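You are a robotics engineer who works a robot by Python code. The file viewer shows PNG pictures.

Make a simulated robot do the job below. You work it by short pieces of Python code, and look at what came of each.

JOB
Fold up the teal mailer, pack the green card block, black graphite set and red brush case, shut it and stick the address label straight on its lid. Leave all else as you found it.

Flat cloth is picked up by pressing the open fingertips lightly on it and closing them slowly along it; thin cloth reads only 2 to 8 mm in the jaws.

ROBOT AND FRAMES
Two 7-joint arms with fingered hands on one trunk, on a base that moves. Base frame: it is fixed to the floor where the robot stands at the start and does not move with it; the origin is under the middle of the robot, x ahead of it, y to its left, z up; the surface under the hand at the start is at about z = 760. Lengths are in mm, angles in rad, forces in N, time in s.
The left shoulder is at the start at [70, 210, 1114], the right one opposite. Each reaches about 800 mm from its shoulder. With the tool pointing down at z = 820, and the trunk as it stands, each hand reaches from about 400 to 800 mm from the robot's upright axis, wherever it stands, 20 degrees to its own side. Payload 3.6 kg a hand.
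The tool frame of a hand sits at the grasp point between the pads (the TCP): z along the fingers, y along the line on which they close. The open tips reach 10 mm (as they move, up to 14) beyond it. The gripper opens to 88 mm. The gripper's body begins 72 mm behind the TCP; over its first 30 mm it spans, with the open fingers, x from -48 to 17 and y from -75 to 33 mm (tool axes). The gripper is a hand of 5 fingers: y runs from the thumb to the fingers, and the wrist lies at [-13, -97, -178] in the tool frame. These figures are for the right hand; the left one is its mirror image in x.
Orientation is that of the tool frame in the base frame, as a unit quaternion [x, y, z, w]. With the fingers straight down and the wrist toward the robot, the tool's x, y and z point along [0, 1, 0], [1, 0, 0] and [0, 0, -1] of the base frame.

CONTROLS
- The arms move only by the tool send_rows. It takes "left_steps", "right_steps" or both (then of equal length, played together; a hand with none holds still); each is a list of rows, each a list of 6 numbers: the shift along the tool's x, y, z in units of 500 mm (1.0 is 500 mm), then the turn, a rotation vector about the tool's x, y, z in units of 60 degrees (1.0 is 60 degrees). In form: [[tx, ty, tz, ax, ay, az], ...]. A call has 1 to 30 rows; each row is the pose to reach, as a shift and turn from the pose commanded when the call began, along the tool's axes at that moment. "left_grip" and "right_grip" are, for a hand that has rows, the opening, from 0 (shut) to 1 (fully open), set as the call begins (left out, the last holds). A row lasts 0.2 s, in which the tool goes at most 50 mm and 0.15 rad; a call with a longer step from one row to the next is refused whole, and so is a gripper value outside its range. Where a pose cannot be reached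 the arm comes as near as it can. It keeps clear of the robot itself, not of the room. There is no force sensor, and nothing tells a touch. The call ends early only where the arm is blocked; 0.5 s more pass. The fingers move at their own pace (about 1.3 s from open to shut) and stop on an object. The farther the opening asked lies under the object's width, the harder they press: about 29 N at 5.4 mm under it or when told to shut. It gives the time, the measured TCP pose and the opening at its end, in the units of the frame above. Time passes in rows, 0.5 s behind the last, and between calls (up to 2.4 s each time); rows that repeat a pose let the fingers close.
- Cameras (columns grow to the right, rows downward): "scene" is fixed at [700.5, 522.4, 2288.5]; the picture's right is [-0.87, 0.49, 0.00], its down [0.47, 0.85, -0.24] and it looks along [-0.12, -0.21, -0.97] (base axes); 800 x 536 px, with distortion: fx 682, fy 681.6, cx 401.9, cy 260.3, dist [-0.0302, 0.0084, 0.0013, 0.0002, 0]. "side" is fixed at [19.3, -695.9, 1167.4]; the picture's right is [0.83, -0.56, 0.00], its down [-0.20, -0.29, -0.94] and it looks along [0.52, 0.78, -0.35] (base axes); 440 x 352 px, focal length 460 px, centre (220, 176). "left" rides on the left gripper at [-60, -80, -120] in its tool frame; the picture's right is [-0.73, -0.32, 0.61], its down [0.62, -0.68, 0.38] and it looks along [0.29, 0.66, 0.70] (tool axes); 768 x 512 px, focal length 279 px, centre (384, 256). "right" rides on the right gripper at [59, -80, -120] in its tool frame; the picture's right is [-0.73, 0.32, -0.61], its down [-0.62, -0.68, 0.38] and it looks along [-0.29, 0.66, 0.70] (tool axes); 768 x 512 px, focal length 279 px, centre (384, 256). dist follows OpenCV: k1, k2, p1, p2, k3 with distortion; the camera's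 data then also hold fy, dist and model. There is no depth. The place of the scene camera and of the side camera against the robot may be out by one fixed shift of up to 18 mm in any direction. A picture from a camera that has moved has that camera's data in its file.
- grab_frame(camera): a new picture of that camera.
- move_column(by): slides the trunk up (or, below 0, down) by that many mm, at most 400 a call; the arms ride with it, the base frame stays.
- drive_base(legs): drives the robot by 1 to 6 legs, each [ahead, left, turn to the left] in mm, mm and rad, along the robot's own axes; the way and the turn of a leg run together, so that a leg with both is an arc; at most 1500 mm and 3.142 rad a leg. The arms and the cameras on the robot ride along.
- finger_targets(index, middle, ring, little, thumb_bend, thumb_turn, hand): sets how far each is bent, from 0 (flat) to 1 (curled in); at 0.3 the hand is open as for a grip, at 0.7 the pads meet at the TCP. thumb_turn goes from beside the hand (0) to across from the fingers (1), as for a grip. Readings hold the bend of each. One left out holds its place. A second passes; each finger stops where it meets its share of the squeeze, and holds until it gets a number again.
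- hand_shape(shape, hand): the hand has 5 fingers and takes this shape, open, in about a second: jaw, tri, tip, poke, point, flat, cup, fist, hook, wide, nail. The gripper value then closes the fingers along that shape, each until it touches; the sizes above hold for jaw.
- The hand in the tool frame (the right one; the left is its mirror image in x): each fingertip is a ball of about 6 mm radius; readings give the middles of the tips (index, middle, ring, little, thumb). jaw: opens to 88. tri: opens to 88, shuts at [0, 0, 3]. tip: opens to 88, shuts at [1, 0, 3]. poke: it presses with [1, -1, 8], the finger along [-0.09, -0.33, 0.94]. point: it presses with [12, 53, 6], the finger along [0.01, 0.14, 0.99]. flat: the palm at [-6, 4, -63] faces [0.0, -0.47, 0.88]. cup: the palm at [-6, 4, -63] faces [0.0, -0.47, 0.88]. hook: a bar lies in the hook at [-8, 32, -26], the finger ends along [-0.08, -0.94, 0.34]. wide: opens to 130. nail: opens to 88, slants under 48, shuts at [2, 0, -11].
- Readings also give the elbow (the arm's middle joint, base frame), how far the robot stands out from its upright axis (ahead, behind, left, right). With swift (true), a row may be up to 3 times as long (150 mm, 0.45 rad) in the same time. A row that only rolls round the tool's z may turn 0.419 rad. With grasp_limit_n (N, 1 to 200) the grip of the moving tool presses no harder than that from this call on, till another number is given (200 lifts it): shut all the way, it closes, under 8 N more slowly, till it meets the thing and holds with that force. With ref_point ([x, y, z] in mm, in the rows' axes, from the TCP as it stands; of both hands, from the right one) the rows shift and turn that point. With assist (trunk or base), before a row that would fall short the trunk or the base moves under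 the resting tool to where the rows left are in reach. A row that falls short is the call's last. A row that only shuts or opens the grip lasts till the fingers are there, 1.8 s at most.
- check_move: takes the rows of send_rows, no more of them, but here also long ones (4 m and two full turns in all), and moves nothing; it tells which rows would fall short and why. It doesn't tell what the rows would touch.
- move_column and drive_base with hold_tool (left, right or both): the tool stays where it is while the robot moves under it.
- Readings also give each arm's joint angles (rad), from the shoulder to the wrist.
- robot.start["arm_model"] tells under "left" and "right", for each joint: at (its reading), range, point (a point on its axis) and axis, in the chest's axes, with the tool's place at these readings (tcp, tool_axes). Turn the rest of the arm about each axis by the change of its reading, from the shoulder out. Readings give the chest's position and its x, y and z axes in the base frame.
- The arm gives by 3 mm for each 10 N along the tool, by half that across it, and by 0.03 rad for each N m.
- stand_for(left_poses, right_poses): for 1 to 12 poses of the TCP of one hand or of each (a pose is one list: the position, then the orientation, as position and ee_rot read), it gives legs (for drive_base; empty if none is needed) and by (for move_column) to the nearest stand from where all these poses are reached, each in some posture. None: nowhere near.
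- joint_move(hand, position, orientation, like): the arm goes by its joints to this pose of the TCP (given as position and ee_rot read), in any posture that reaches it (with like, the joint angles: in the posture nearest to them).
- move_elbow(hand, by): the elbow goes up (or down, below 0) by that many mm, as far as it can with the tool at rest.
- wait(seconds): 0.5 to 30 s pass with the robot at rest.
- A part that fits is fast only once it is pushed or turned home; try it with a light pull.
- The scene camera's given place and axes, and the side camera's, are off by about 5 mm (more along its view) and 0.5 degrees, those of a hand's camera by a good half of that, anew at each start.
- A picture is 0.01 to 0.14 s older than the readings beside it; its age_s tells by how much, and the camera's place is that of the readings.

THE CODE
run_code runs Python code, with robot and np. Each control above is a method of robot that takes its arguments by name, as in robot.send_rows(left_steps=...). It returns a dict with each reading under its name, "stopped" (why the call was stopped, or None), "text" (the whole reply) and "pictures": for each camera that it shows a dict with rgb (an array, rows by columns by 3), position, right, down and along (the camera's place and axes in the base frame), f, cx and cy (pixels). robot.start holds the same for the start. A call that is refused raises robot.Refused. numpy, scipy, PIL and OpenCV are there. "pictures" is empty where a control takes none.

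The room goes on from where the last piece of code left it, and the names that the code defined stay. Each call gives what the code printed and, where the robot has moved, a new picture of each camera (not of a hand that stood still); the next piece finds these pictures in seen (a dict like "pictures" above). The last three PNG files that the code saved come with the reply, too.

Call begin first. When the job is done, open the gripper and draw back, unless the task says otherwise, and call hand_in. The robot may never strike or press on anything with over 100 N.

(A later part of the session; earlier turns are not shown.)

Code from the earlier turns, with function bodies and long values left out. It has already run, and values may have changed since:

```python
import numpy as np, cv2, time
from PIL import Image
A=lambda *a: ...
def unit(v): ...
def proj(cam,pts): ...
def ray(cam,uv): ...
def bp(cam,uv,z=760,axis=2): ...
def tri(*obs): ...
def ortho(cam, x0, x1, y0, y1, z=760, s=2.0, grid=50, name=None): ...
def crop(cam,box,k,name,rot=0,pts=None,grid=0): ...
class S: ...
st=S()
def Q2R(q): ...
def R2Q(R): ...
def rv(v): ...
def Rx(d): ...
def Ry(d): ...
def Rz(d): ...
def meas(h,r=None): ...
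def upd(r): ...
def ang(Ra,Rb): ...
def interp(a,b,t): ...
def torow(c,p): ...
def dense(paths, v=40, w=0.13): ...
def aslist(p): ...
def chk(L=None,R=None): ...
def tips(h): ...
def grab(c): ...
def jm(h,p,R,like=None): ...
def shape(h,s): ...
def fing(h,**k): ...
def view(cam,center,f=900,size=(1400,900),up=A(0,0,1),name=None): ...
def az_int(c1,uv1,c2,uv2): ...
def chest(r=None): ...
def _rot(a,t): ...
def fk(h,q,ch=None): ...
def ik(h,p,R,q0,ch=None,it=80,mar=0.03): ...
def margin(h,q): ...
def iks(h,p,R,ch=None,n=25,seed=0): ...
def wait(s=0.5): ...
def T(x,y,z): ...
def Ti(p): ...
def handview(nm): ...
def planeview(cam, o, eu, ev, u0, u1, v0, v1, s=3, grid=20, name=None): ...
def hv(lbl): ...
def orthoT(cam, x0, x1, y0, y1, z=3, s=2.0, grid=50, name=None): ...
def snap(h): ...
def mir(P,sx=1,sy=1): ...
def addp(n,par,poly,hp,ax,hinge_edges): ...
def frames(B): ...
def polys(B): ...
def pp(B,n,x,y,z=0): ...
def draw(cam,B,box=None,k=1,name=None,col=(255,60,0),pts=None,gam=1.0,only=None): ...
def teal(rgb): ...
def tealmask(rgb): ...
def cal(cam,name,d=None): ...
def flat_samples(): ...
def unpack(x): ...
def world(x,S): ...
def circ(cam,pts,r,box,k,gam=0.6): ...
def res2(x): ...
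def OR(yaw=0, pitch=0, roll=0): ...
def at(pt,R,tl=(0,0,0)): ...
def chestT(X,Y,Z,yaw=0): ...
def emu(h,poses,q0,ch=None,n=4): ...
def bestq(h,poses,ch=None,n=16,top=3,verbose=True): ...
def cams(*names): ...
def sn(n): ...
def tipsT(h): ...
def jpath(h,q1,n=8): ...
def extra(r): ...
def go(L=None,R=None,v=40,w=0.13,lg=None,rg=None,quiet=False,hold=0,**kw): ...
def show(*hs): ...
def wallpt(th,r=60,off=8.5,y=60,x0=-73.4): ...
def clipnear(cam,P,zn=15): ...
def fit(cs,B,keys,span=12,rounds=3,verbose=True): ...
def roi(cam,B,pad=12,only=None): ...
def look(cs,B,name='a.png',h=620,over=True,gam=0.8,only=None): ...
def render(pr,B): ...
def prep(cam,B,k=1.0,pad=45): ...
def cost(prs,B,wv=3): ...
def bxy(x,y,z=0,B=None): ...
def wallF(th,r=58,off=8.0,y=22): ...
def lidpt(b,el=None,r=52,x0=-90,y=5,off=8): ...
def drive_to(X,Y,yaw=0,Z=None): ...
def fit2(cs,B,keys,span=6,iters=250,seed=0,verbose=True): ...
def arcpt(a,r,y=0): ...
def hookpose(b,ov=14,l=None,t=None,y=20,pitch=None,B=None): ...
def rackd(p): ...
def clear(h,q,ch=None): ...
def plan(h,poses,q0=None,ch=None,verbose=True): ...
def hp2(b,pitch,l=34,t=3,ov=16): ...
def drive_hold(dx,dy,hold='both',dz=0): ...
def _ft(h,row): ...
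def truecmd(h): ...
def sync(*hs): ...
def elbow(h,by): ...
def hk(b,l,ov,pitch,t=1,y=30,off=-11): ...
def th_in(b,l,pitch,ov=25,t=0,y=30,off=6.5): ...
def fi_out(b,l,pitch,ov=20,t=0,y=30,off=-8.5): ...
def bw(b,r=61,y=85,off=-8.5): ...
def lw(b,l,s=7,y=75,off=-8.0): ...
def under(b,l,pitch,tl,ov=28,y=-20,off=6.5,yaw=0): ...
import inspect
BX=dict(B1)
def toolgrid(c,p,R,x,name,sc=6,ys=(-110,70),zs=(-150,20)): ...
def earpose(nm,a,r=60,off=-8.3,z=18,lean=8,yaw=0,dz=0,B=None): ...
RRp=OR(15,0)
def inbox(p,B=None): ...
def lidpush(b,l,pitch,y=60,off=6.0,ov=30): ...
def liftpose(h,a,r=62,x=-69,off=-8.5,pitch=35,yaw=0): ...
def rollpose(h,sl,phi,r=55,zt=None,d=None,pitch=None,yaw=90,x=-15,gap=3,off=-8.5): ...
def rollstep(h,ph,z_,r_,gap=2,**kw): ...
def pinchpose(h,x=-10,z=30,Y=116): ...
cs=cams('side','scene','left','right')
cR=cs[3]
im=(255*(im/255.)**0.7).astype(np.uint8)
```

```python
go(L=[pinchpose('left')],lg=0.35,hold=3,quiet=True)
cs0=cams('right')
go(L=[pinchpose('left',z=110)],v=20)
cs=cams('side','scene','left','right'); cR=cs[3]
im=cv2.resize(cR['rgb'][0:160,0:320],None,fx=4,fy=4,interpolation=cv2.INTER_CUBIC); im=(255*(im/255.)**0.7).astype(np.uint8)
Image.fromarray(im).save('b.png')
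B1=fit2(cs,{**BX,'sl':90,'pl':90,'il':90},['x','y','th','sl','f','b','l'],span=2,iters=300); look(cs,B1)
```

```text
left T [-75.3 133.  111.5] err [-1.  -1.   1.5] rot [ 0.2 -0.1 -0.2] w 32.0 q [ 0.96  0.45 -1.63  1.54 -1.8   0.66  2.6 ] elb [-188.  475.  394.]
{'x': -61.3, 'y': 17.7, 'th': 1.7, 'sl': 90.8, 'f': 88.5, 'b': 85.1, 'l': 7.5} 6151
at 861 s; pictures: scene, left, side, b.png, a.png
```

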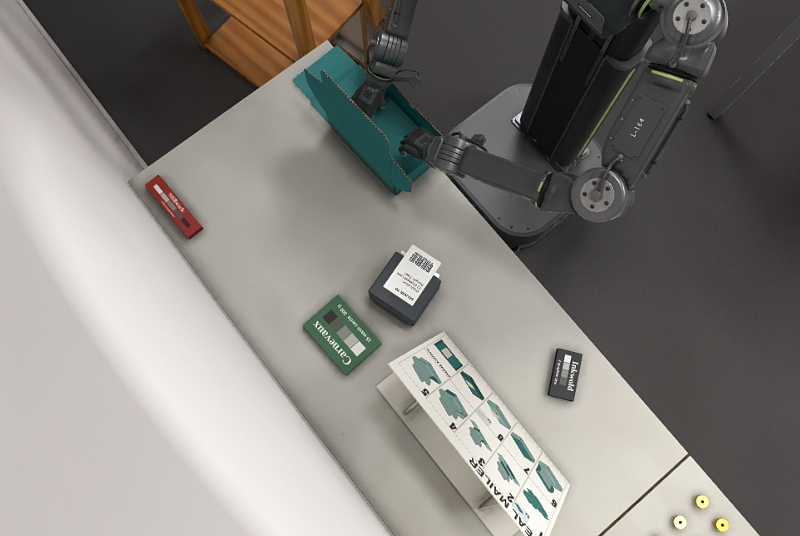

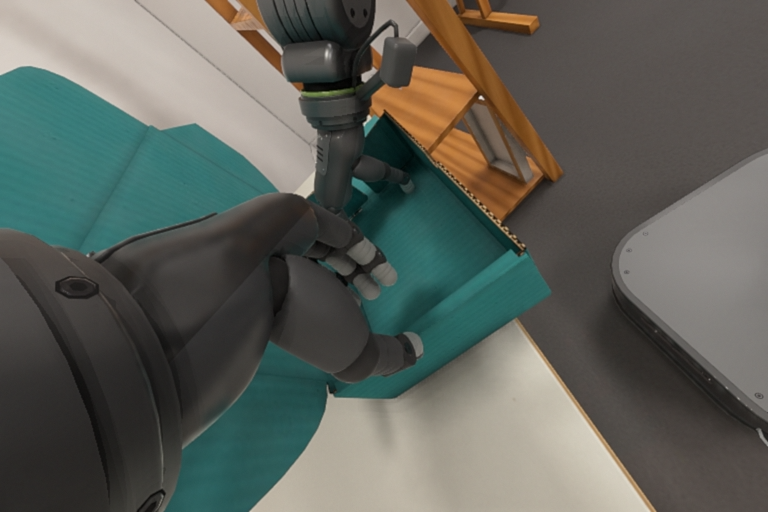

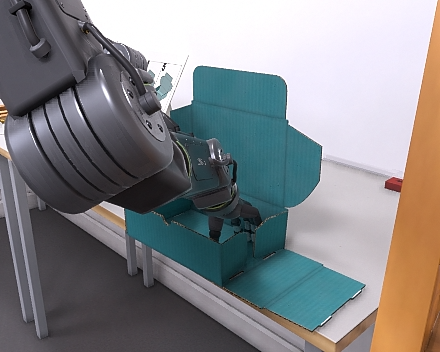

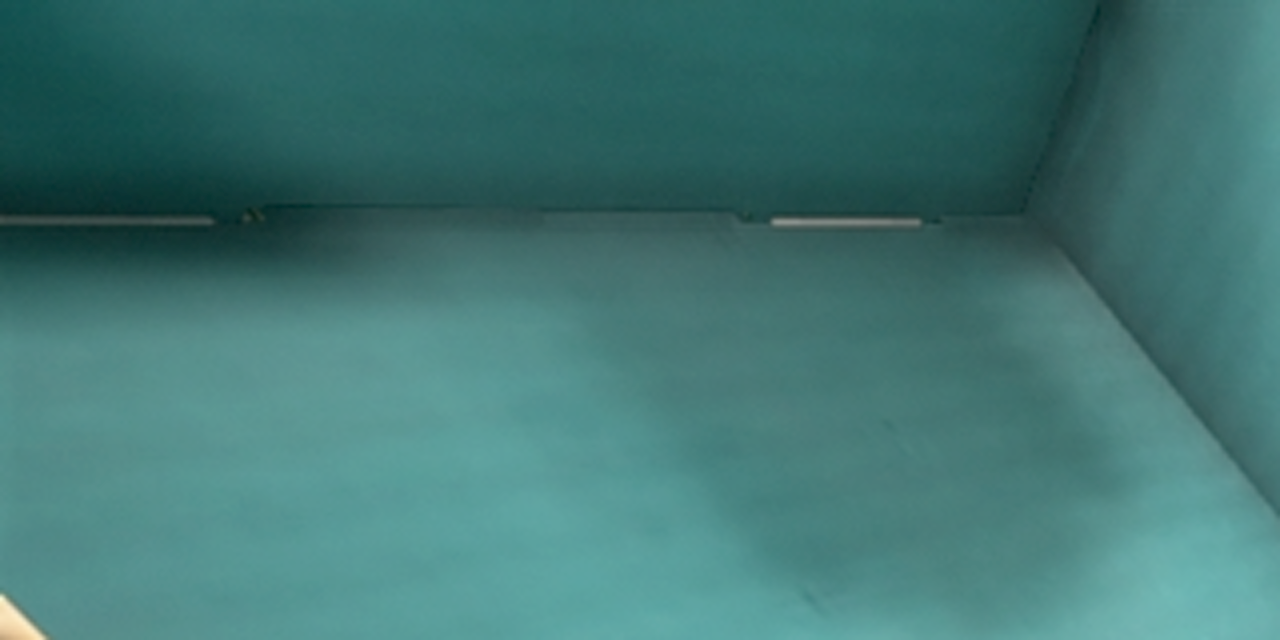

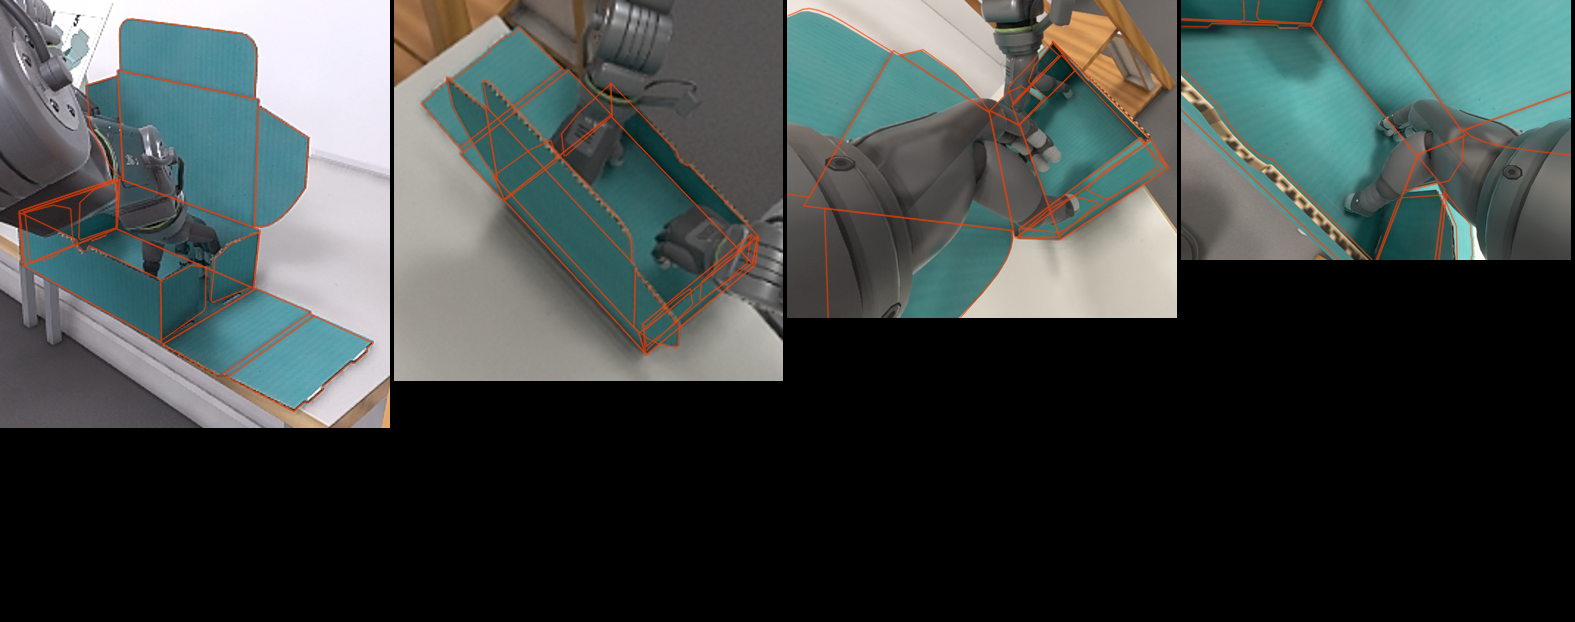

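```python
BX.update({'x':-61.3,'y':17.8,'th':1.7,'sl':90,'pl':90,'il':90,'f':88.7,'b':85.1,'l':7.3})
B0=dict(BX)
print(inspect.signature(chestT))
for yb,cy in ((200,158),(230,158),(230,110),(260,158)):
    BX.update({'y':yb,'x':-63,'th':1.5})
    pth=[at((-150,yb-200,120),OR(0,20)),liftpose('right',0,x=-108,off=-14,pitch=28),liftpose('right',0,x=-63,off=-14,pitch=28),liftpose('right',45,x=-63,pitch=28),liftpose('right',89,x=-63,pitch=28),liftpose('right',35,x=-110,pitch=28),
         at((-235,yb-240,60),OR(0,25)),at((-130,yb-285,150),OR(30,25)),at((-90,yb-280,130),OR(72,35))]
    pth+=[rollpose('right',a,ph,d=84,pitch=p_)[0] for a,ph,p_ in [(52,0,40),(70,9,42),(90,26,45),(90,60,43),(90,88,32)]]
    pth+=[rollpose('right',90,ph,zt=z_,r=r_)[0] for ph,z_,r_ in ((120,42,55),(150,33,53),(178,28,48))]
    print(yb,cy,end=' '); o=plan('right',pth,ch=chestT(-494,cy,562) if False else None) if cy==158 else None
BX.update(B0)
```

```text
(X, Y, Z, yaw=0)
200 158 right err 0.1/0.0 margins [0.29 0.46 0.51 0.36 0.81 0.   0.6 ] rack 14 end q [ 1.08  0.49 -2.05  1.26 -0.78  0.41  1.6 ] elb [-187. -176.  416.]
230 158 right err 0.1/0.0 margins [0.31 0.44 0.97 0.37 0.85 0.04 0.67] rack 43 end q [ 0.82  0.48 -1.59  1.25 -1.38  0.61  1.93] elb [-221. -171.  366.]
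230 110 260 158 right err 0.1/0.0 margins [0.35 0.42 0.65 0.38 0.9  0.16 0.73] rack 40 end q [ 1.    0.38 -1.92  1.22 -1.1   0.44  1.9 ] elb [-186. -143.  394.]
at 861 s; pictures: none, as the robot has not moved
```

```python
def rpaths(yb):
    pth=[at((-150,yb-200,120),OR(0,20)),liftpose('right',0,x=-108,off=-14,pitch=28),liftpose('right',0,x=-63,off=-14,pitch=28),liftpose('right',45,x=-63,pitch=28),liftpose('right',89,x=-63,pitch=28),liftpose('right',35,x=-110,pitch=28),
         at((-235,yb-240,60),OR(0,25)),at((-130,yb-285,150),OR(30,25)),at((-90,yb-280,130),OR(72,35))]
    pth+=[rollpose('right',a,ph,d=84,pitch=p_)[0] for a,ph,p_ in [(52,0,40),(70,9,42),(90,26,45),(90,60,43),(90,88,32)]]
    pth+=[rollpose('right',90,ph,zt=z_,r=r_)[0] for ph,z_,r_ in ((120,42,55),(150,33,53),(178,28,48))]
    return pth
for yb,cx,cy in ((240,-494,158),(240,-494,200),(260,-494,200),(260,-520,200)):
    BX.update({'y':yb,'x':-63,'th':1.5}); ch=chestT(cx,cy,562)
    print(yb,cx,cy,end=' '); o=plan('right',rpaths(yb),ch=ch,q0=np.array([-0.2,0.6,-0.6,1.9,-0.2,-1.0,0.8]))
    print([int(clear('right',oo[4],ch)) for oo in o[0]]); print([round(float(oo[4][5]),2) for oo in o[0]]); print([int(oo[3][1]) for oo in o[0]])
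BX.update(B0)
```

```text
240 -494 158 right err 0.1/0.0 margins [0.38 0.52 0.97 0.39 0.96 0.07 0.71] rack 51 end q [ 0.82  0.46 -1.6   1.24 -1.4   0.6   1.96] elb [-217. -165.  366.]
[185, 211, 240, 259, 280, 291, 289, 283, 277, 297, 304, 296, 297, 298, 254, 171, 96, 81, 67, 56, 51, 52, 55, 75, 96, 127, 144, 136, 125, 119, 119, 116]
[-0.97, -0.93, -0.88, -0.75, -0.63, -0.56, -0.62, -0.74, -0.67, -0.57, -0.56, -0.65, -0.55, -0.47, -0.39, -0.38, -0.27, -0.06, 0.15, 0.36, 0.57, 0.79, 1.05, 1.35, 1.21, 1.12, 1.07, 0.89, 0.76, 0.66, 0.6, 0.6]
[-202, -186, -165, -154, -138, -123, -119, -111, -103, -103, -74, -116, -130, -139, -196, -265, -312, -316, -317, -313, -306, -293, -256, -200, -207, -179, -158, -164, -170, -170, -162, -164]
240 -494 200 right err 0.1/0.0 margins [0.31 0.53 0.5  0.36 0.88 0.   0.61] rack 53 end q [ 1.08  0.5  -2.06  1.27 -0.76  0.4   1.59] elb [-184. -135.  418.]
[220, 252, 278, 308, 328, 319, 307, 302, 329, 343, 325, 321, 298, 270, 190, 125, 118, 110, 93, 70, 52, 60, 76, 102, 127, 143, 135, 128, 125, 132, 132]
[-0.92, -0.82, -0.67, -0.52, -0.42, -0.52, -0.68, -0.6, -0.47, -0.43, -0.57, -0.44, -0.3, -0.29, -0.27, -0.14, 0.09, 0.32, 0.54, 0.76, 0.98, 1.24, 1.41, 1.23, 1.12, 1.06, 0.84, 0.68, 0.53, 0.4, 0.4]
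[-168, -154, -137, -111, -86, -90, -88, -80, -74, -39, -90, -98, -93, -170, -239, -280, -278, -273, -266, -257, -244, -208, -169, -188, -168, -149, -154, -157, -152, -134, -135]
260 -494 200 right err 0.1/0.0 margins [0.34 0.53 1.   0.37 0.92 0.   0.66] rack 73 end q [ 0.8   0.52 -1.56  1.26 -1.38  0.62  1.91] elb [-224. -137.  366.]
[226, 262, 284, 310, 327, 321, 313, 308, 331, 343, 329, 334, 317, 280, 196, 123, 114, 105, 98, 89, 72, 80, 95, 123, 158, 174, 165, 155, 148, 147, 145]
[-0.94, -0.85, -0.71, -0.57, -0.49, -0.57, -0.7, -0.63, -0.51, -0.49, -0.61, -0.49, -0.38, -0.34, -0.32, -0.2, 0.01, 0.23, 0.45, 0.67, 0.89, 1.15, 1.41, 1.26, 1.16, 1.11, 0.92, 0.79, 0.69, 0.62, 0.62]
[-161, -140, -126, -105, -86, -84, -79, -71, -68, -36, -82, -93, -96, -162, -232, -276, -277, -275, -270, -261, -248, -211, -161, -171, -147, -127, -133, -140, -141, -134, -137]
260 -520 200 right err 2.7/0.5 margins [0.39 0.48 0.3  0.41 0.93 0.   0.68] rack 73 end q [ 1.18  0.34 -2.26  1.13 -0.3   0.41  1.31] elb [-185.  -93.  432.]
[237, 267, 290, 316, 340, 336, 324, 318, 346, 353, 343, 340, 317, 282, 199, 127, 113, 101, 93, 89, 72, 80, 97, 124, 150, 169, 162, 156, 159, 173, 173]
[-0.94, -0.86, -0.71, -0.57, -0.46, -0.51, -0.66, -0.59, -0.45, -0.43, -0.55, -0.4, -0.31, -0.36, -0.33, -0.2, 0.01, 0.22, 0.43, 0.65, 0.88, 1.16, 1.41, 1.24, 1.14, 1.09, 0.85, 0.68, 0.53, 0.41, 0.41]
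[-158, -136, -123, -102, -78, -76, -74, -66, -58, -24, -73, -76, -77, -164, -232, -275, -278, -277, -272, -262, -248, -205, -143, -161, -140, -117, -121, -122, -114, -92, -92]
at 861 s; pictures: none, as the robot has not moved
```

```python
p,R=st.cmd['right']
rp=[at(bxy(-3,-55,30),RRp),at(bxy(-8,-50,125),RRp),at((-150,-40,150),OR(5,10))]
plan('right',rp)
Bt={**BX,'x':-65,'y':260,'th':1.5}
lp=[pinchpose('left',z=48),at(bxy(-10,116,50,Bt),OR(Bt['th']-90,0))]
plan('left',lp); print(chk(L=lp))
go(R=rp,v=25)
go(L=lp[:1],v=20,quiet=True)
go(L=lp[:1],lg=0,hold=4,grasp_limit_n=10)
```

```text
right err 0.0/0.0 margins [0.82 1.06 1.83 0.2  2.55 0.43 2.02] rack 92 end q [-0.33  0.84 -0.53  2.31 -0.19 -0.97  0.98] elb [-477. -272.  349.]
left err 0.0/0.0 margins [1.89 0.77 0.93 1.09 1.18 0.68 0.64] rack 999 end q [ 0.74  0.88 -1.45  1.37 -1.22  0.73  1.64] elb [-275.  584.  403.]
every row is in reach
left fingertips at the last pose, as now bent (base frame): [[339.0, 247.0, 807.0], [353.0, 250.0, 807.0], [366.0, 253.0, 810.0], [379.0, 253.0, 820.0], [335.0, 290.0, 808.0]]
right T [-150.1  -40.9  148.4] err [-0.1 -0.9 -1.6] rot [0.2 0.  0.2] w 80.9 q [-0.37  0.84 -0.51  2.32 -0.2  -0.96  0.97] elb [-479. -271.  351.]
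left T [-75.2 133.8  47.7] err [-0.5  0.3 -0.3] rot [ 0.2 -0.  -0.4] w 3.8 q [ 0.86  0.38 -1.63  1.33 -1.73  0.59  2.4 ] elb [-199.  449.  362.]
at 870 s; pictures: scene, right, left, side
```

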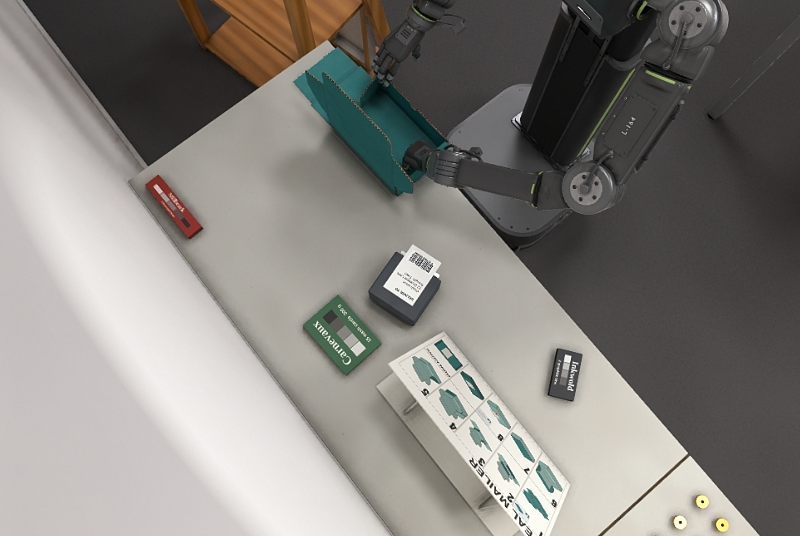

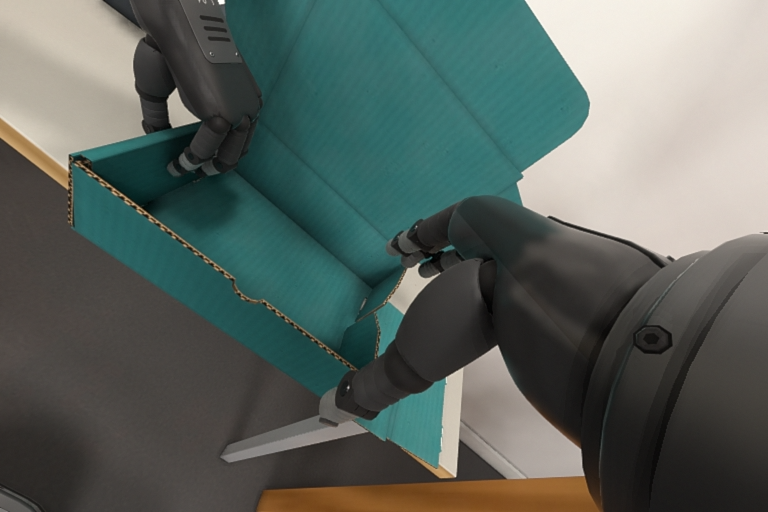

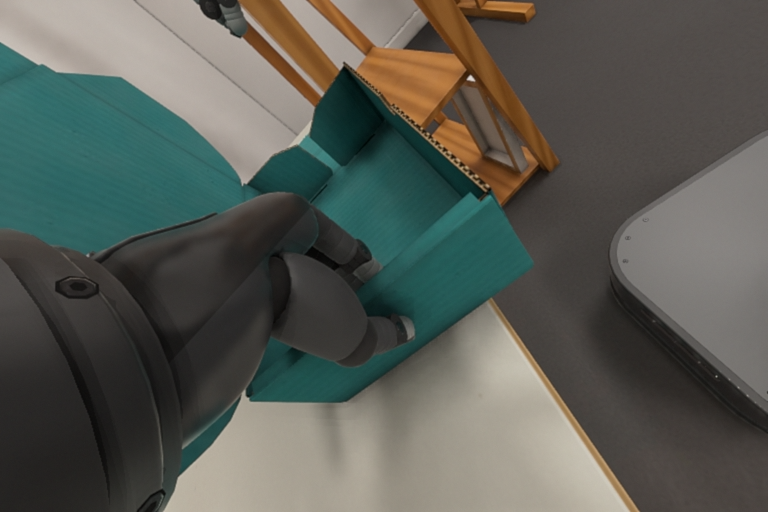

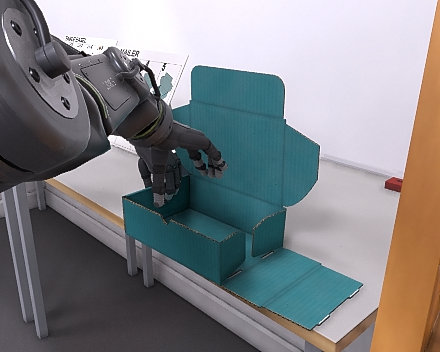

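```python
Bm={**BX,'x':-65,'y':120,'th':1.7}
go(L=[at(bxy(-10,116,49,Bm),OR(Bm['th']-90,0))],v=14)
cs=cams('side','scene','left','right'); B1=fit2(cs,Bm,['x','y','th','efr','ebr','b','l'],span=3,iters=400); look(cs,B1)
```

```text
left T [-78. 236.  49.] err [0.4 0.4 0. ] rot [ 0.2 -0.  -0.3] w 4.1 q [ 0.83  0.63 -1.59  1.44 -1.55  0.59  2.14] elb [-227.  524.  379.]
{'x': -61.6, 'y': 124.8, 'th': 3.4, 'efr': 98.7, 'ebr': 95.1, 'b': 87.4, 'l': 5.9} 3713
at 875 s; pictures: scene, left, side, a.png
```

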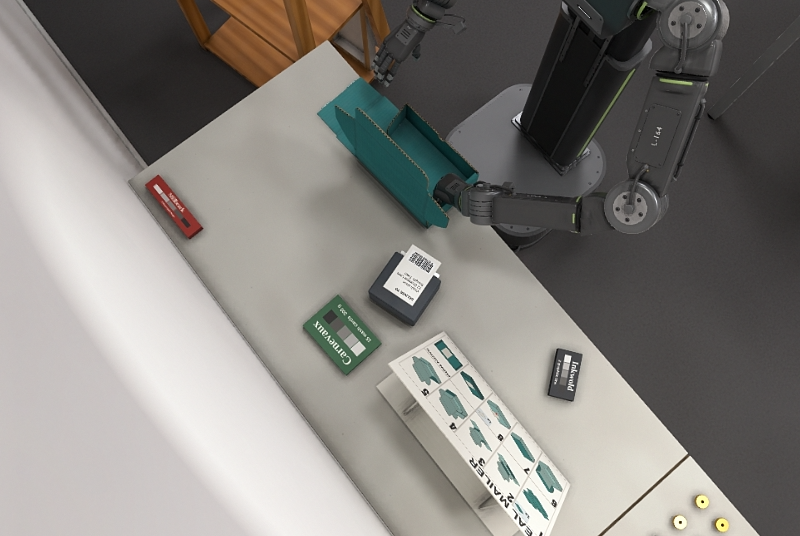

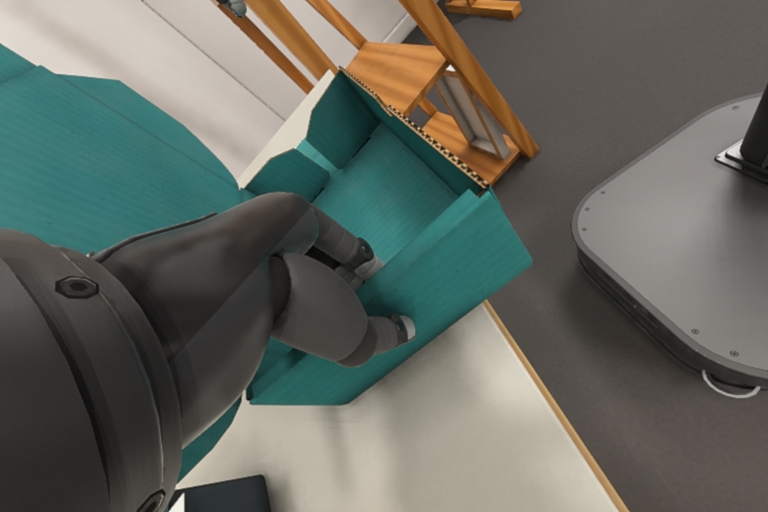

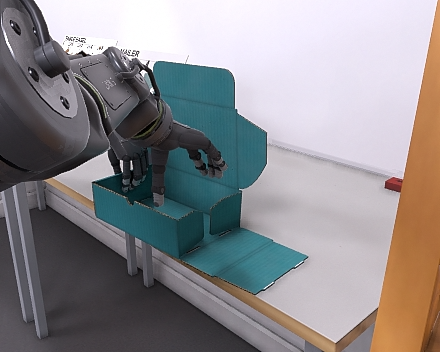

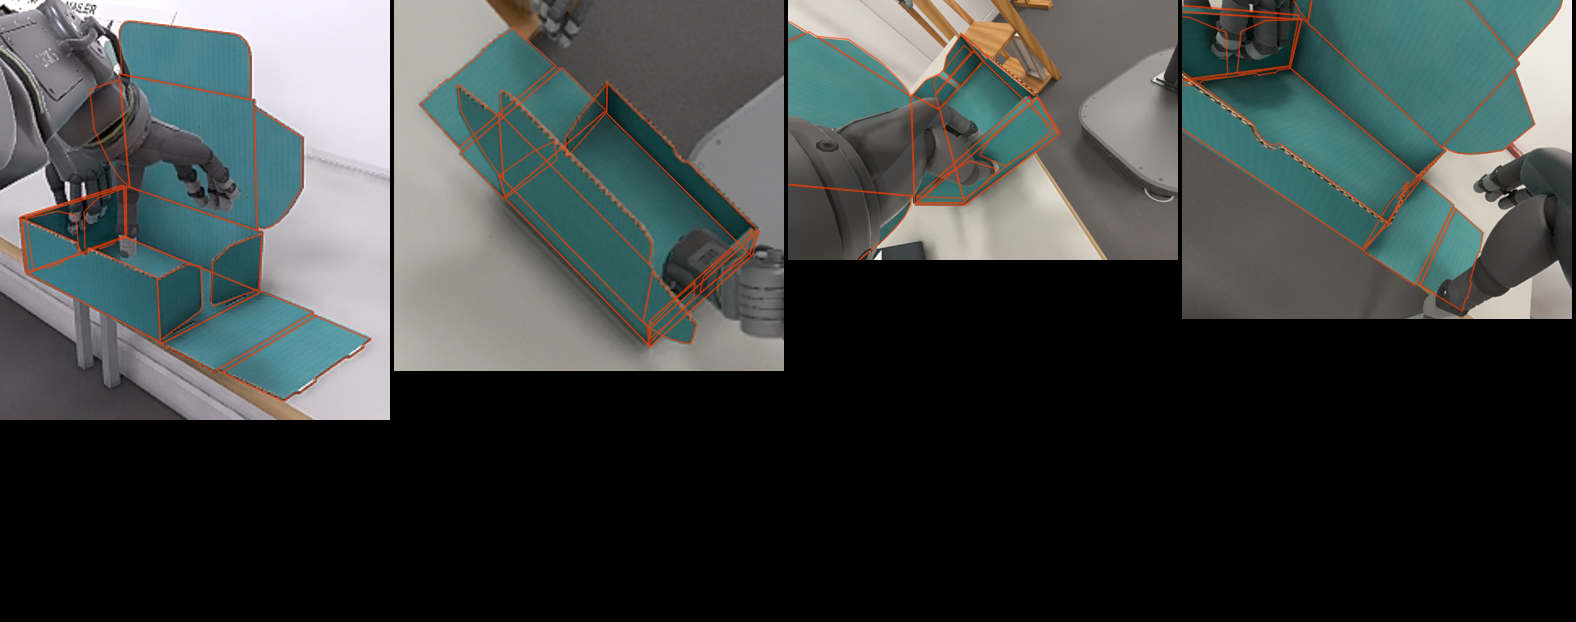

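```python
BX.update({k_:B1[k_] for k_ in ('x','y','th','efr','ebr','b','l')})
def carry(h,Bt,dz=0):
    p,R=st.cmd[h]; q=inbox(p); Rrel=Rz(Bt['th']-BX['th'])
    return (T(*bxy(q[0],q[1],q[2]+dz,Bt)), Rrel@R)
Bt={**BX,'x':-66,'y':258,'th':1.0}
go(L=[carry('left',{**Bt,'y':170}),carry('left',Bt)],v=14)
cs=cams('side','scene','left','right'); B1=fit2(cs,Bt,['x','y','th','efr','ebr','b','l'],span=3,iters=400); look(cs,B1)
```

```text
left T [-78.7 372.4  47.5] err [-0.6  2.9 -1.5] rot [ 0.1 -0.  -0.1] w 3.8 q [ 0.73  0.87 -1.44  1.38 -1.24  0.75  1.64] elb [-271.  586.  399.]
{'x': -70.3, 'y': 258.4, 'th': -0.6, 'efr': 101.9, 'ebr': 93.9, 'b': 85.0, 'l': 10.1} 4923
at 880 s; pictures: scene, left, side, a.png
```

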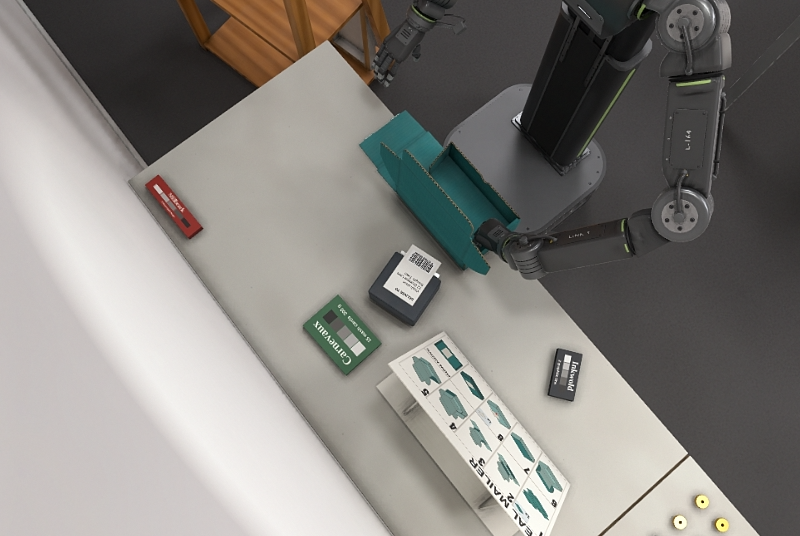

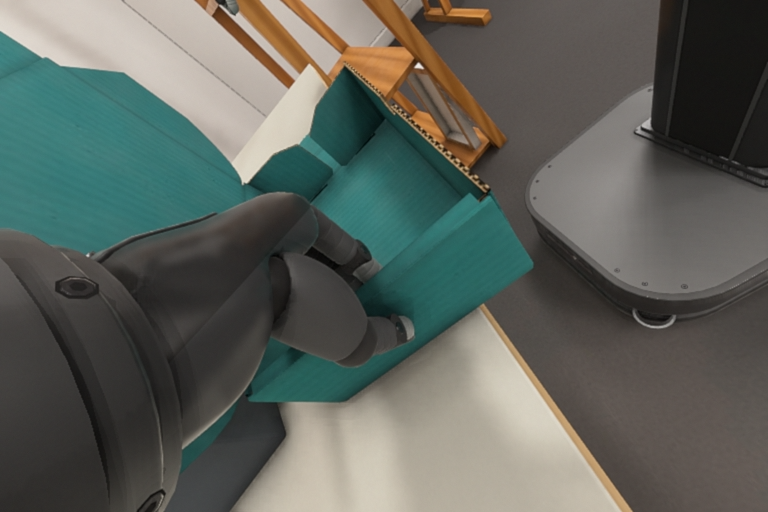

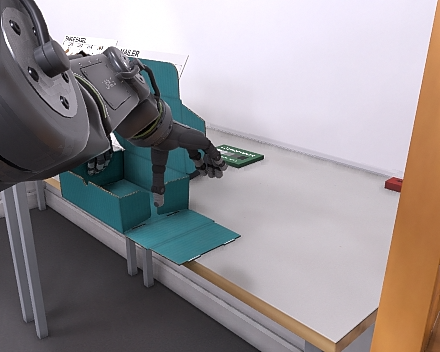

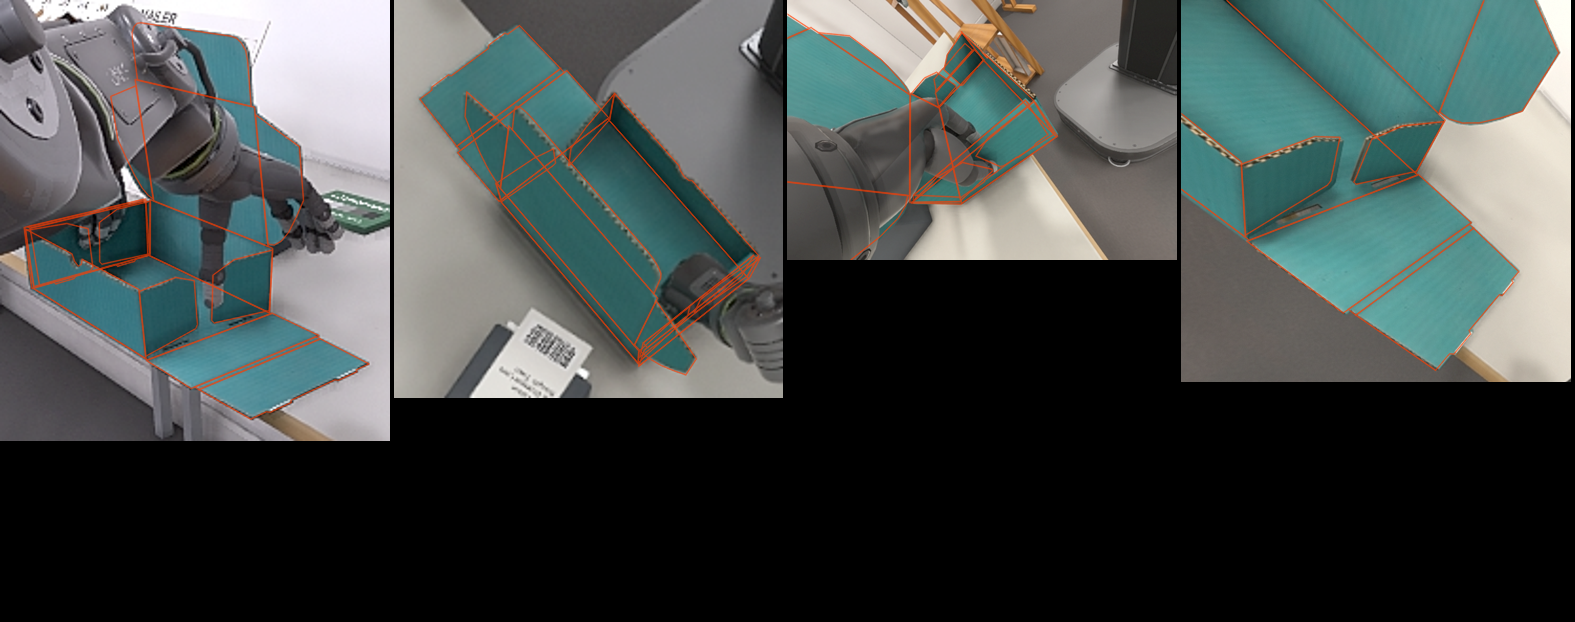

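```python
BX.update({k_:B1[k_] for k_ in ('x','y','th','efr','ebr','b','l')})
Bt={**BX,'x':-63.5,'y':258,'th':0.3}
go(L=[carry('left',Bt,dz=-1)],v=8,quiet=True); BX.update(Bt)
go(lg=0.35,hold=3,quiet=True,grasp_limit_n=200)
RLp=OR(-15,0)
lp=[pinchpose('left',z=115),at(bxy(-15,80,120),OR(-45,0)),at(bxy(-8,58,110),RLp)]
plan('left',lp); go(L=lp,v=30,quiet=True); go(lg=1.0,hold=4,quiet=True)
cs=cams('side','scene','left','right'); B1=fit2(cs,BX,['x','y','th','efr','ebr','b','l','f'],span=2,iters=400); look(cs,B1); show('left')
```

```text
left err 9.3/3.4 margins [0.98 0.57 1.   0.54 0.   0.29 0.  ] rack 999 end q [-0.18  0.17 -0.09  1.96 -2.86  1.12  3.  ] elb [-447.  416.  258.]
{'x': -66.7, 'y': 258.5, 'th': -0.8, 'efr': 103.8, 'ebr': 98.4, 'b': 85.1, 'l': 10.0, 'f': 90.6} 4772
left T [-71.8 315.1 109.7] err [-0.  -0.8 -0.3] rot [-0.3 -0.  -0.1] w 83.4 q [ 1.21  0.84 -2.14  1.98  0.09 -0.87  1.7 ] elb [-219.  578.  466.]
at 897 s; pictures: scene, left, side, a.png
```

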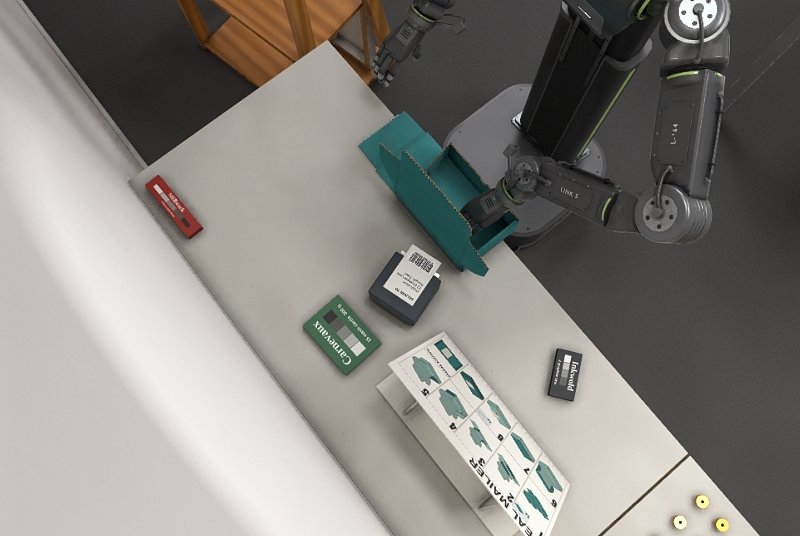

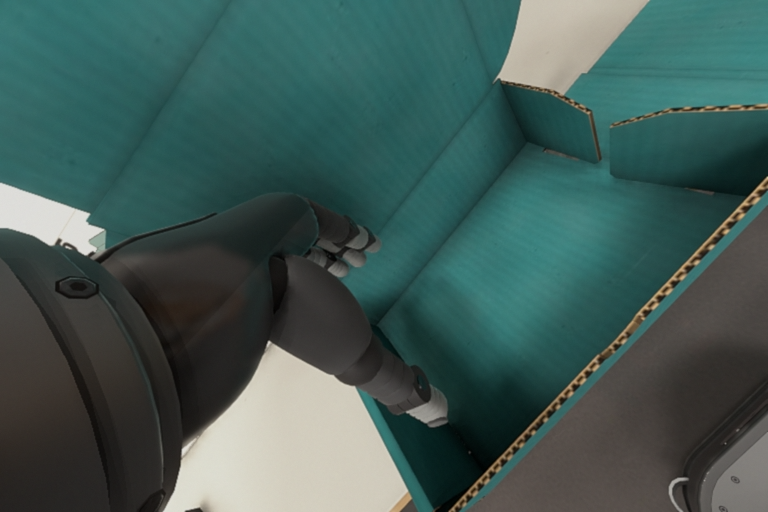

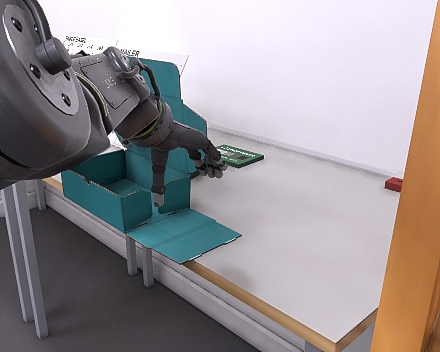

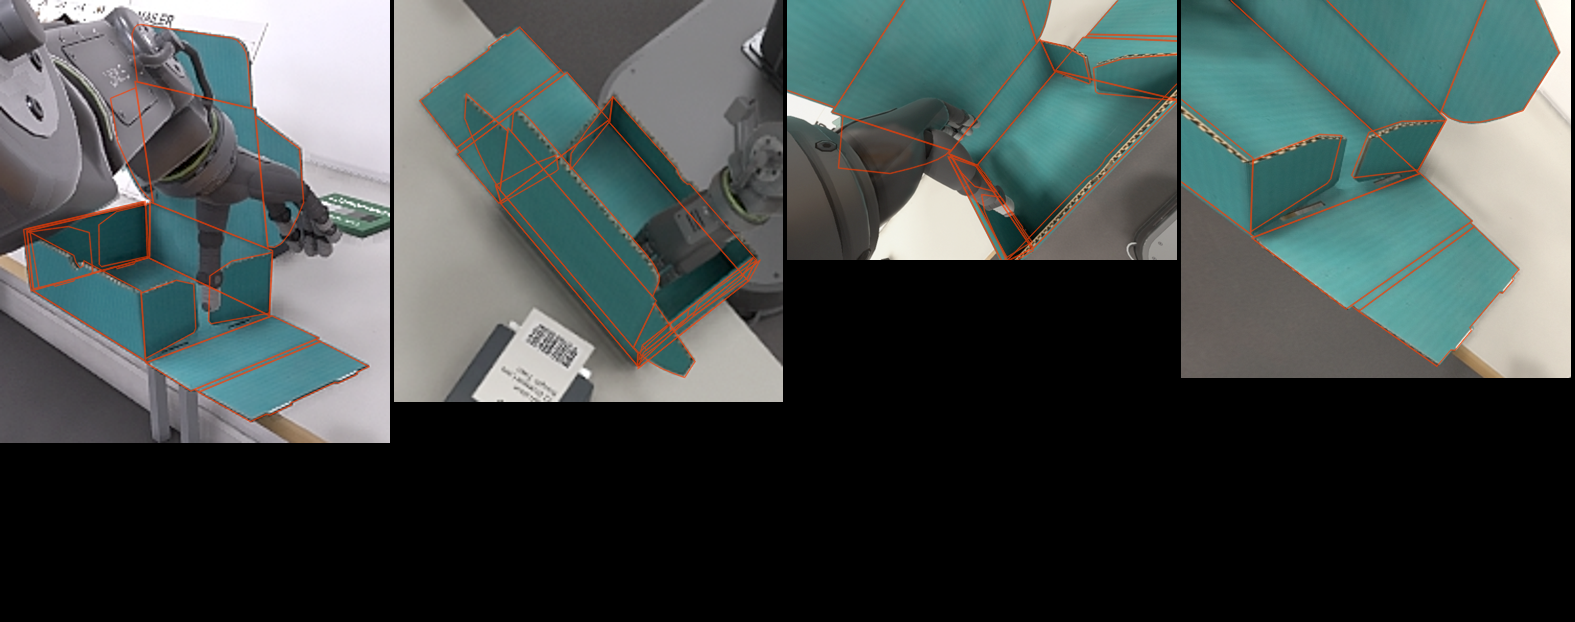

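```python
BX.update({k_:B1[k_] for k_ in ('x','y','th','b','l')}); BX.update({'efr':102,'ebr':96,'f':89.5})
elbow('left',-130); sync()
RLp=OR(-45,0)
lp=[at(bxy(-4,52,100),RLp),at(bxy(-4,52,20),RLp)]
plan('left',lp); go(L=lp,v=25,quiet=True); go(L=[at(bxy(-4,52,4),RLp)],v=8)
fing('right',index=.5,middle=.5,ring=.5,little=.5,thumb_bend=0.45,thumb_turn=0); wait(1.5)
print(st.last['right_fingertips'])
```

```text
left T [-71.9 316.3 108.3] err [-0.2  0.1 -2. ] rot [0.1 0.1 0.2] w 83.4 q [ 0.25  0.81 -0.93  1.98  0.2  -0.98  0.84] elb [-348.  574.  343.]
left err 0.0/0.0 margins [1.46 1.17 1.32 0.57 2.16 0.56 2.33] rack 999 end q [ 0.46  0.77 -1.24  1.55  0.69 -0.45  0.13] elb [-309.  561.  351.]
left T [-70.7 310.5   9.9] err [-0.7  0.   5.9] rot [-0.7 -1.3 -0.1] w 82.5 q [ 0.43  0.75 -1.23  1.51  0.67 -0.4   0.11] elb [-312.  558.  342.]
[[5.4, 27.7, 3.6], [-8.3, 27.8, 2.9], [-23.3, 27.9, 0.2], [-38.2, 38.2, -10.5], [86.0, -10.1, -61.2]]
at 908 s; pictures: scene, right, left, side
```

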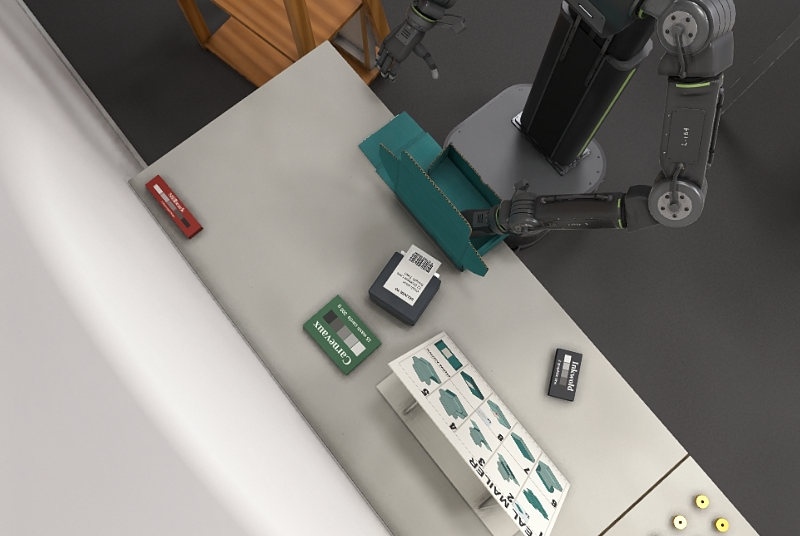

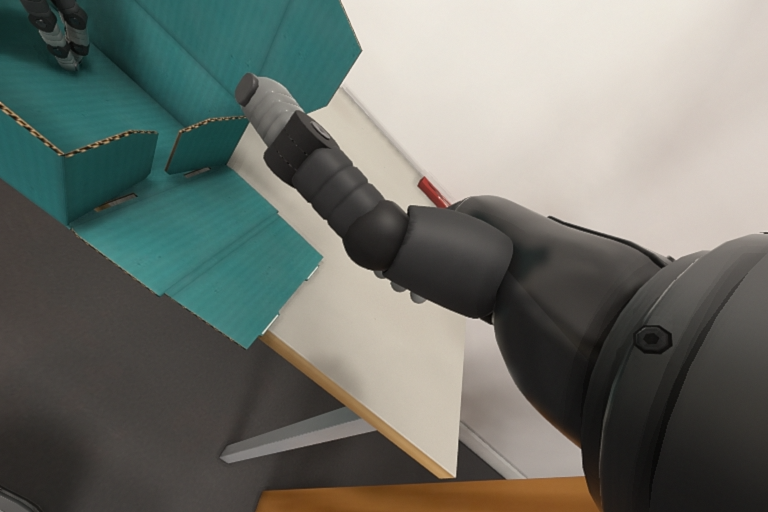

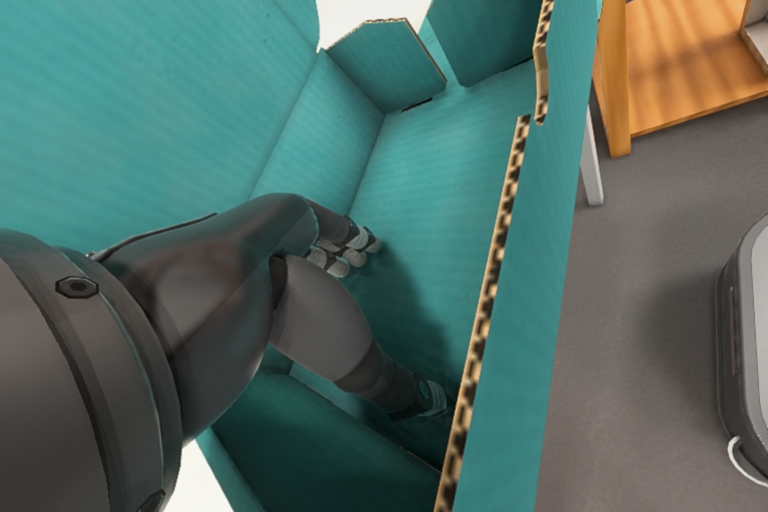

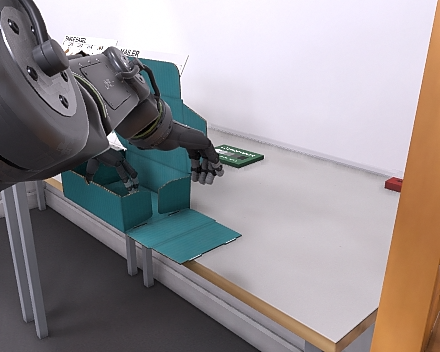

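```python
LIT=A(-38,38,-10.5); Re=OR(35,0)
e=lambda x,y,z: at(bxy(x,y,z),Re,LIT)
pth=[at((-120,60,150),OR(20,5)),e(-20,-86,125),e(-20,-86,48)]
plan('right',pth+[e(-20,-123,48),e(22,-122,48)])
go(R=pth,v=30,quiet=True)
go(R=[e(-21,-123,48)],v=8,quiet=True)
cs=cams('side','scene','left','right'); B2=fit2(cs,{**BX,'efr':78},['x','y','th','efr'],span=2,iters=150)
go(R=[e(-20,-90,48),e(24,-92,48)],v=14,quiet=True); go(R=[e(24,-122,48)],v=8,quiet=True)
go(R=[e(24,-90,48),e(10,-85,125)],v=18)
cs=cams('side','scene','left','right'); B1=fit2(cs,{**BX,'efr':90,'ebr':90},['x','y','th','efr','ebr','b','f'],span=2.5,iters=400); look(cs,B1)
```

```text
right err 0.0/0.0 margins [1.   0.71 1.53 0.25 2.73 0.26 2.2 ] rack 129 end q [ 0.23  0.38 -1.01  1.63  0.13 -0.84  0.45] elb [-348. -145.  279.]
{'x': -65.2, 'y': 259.4, 'th': -1.0, 'efr': 82.2} 4882
right T [-110.8  181.8  114.1] err [-0.  -0.9 -0.4] rot [-0.  -0.3 -0.1] w 95.6 q [ 0.23  0.34 -0.99  1.89  0.1  -1.14  0.47] elb [-339. -131.  275.]
{'x': -65.2, 'y': 259.1, 'th': -1.0, 'efr': 86.4, 'ebr': 88.8, 'b': 85.1, 'f': 88.8} 5243
at 923 s; pictures: scene, right, side, a.png
```

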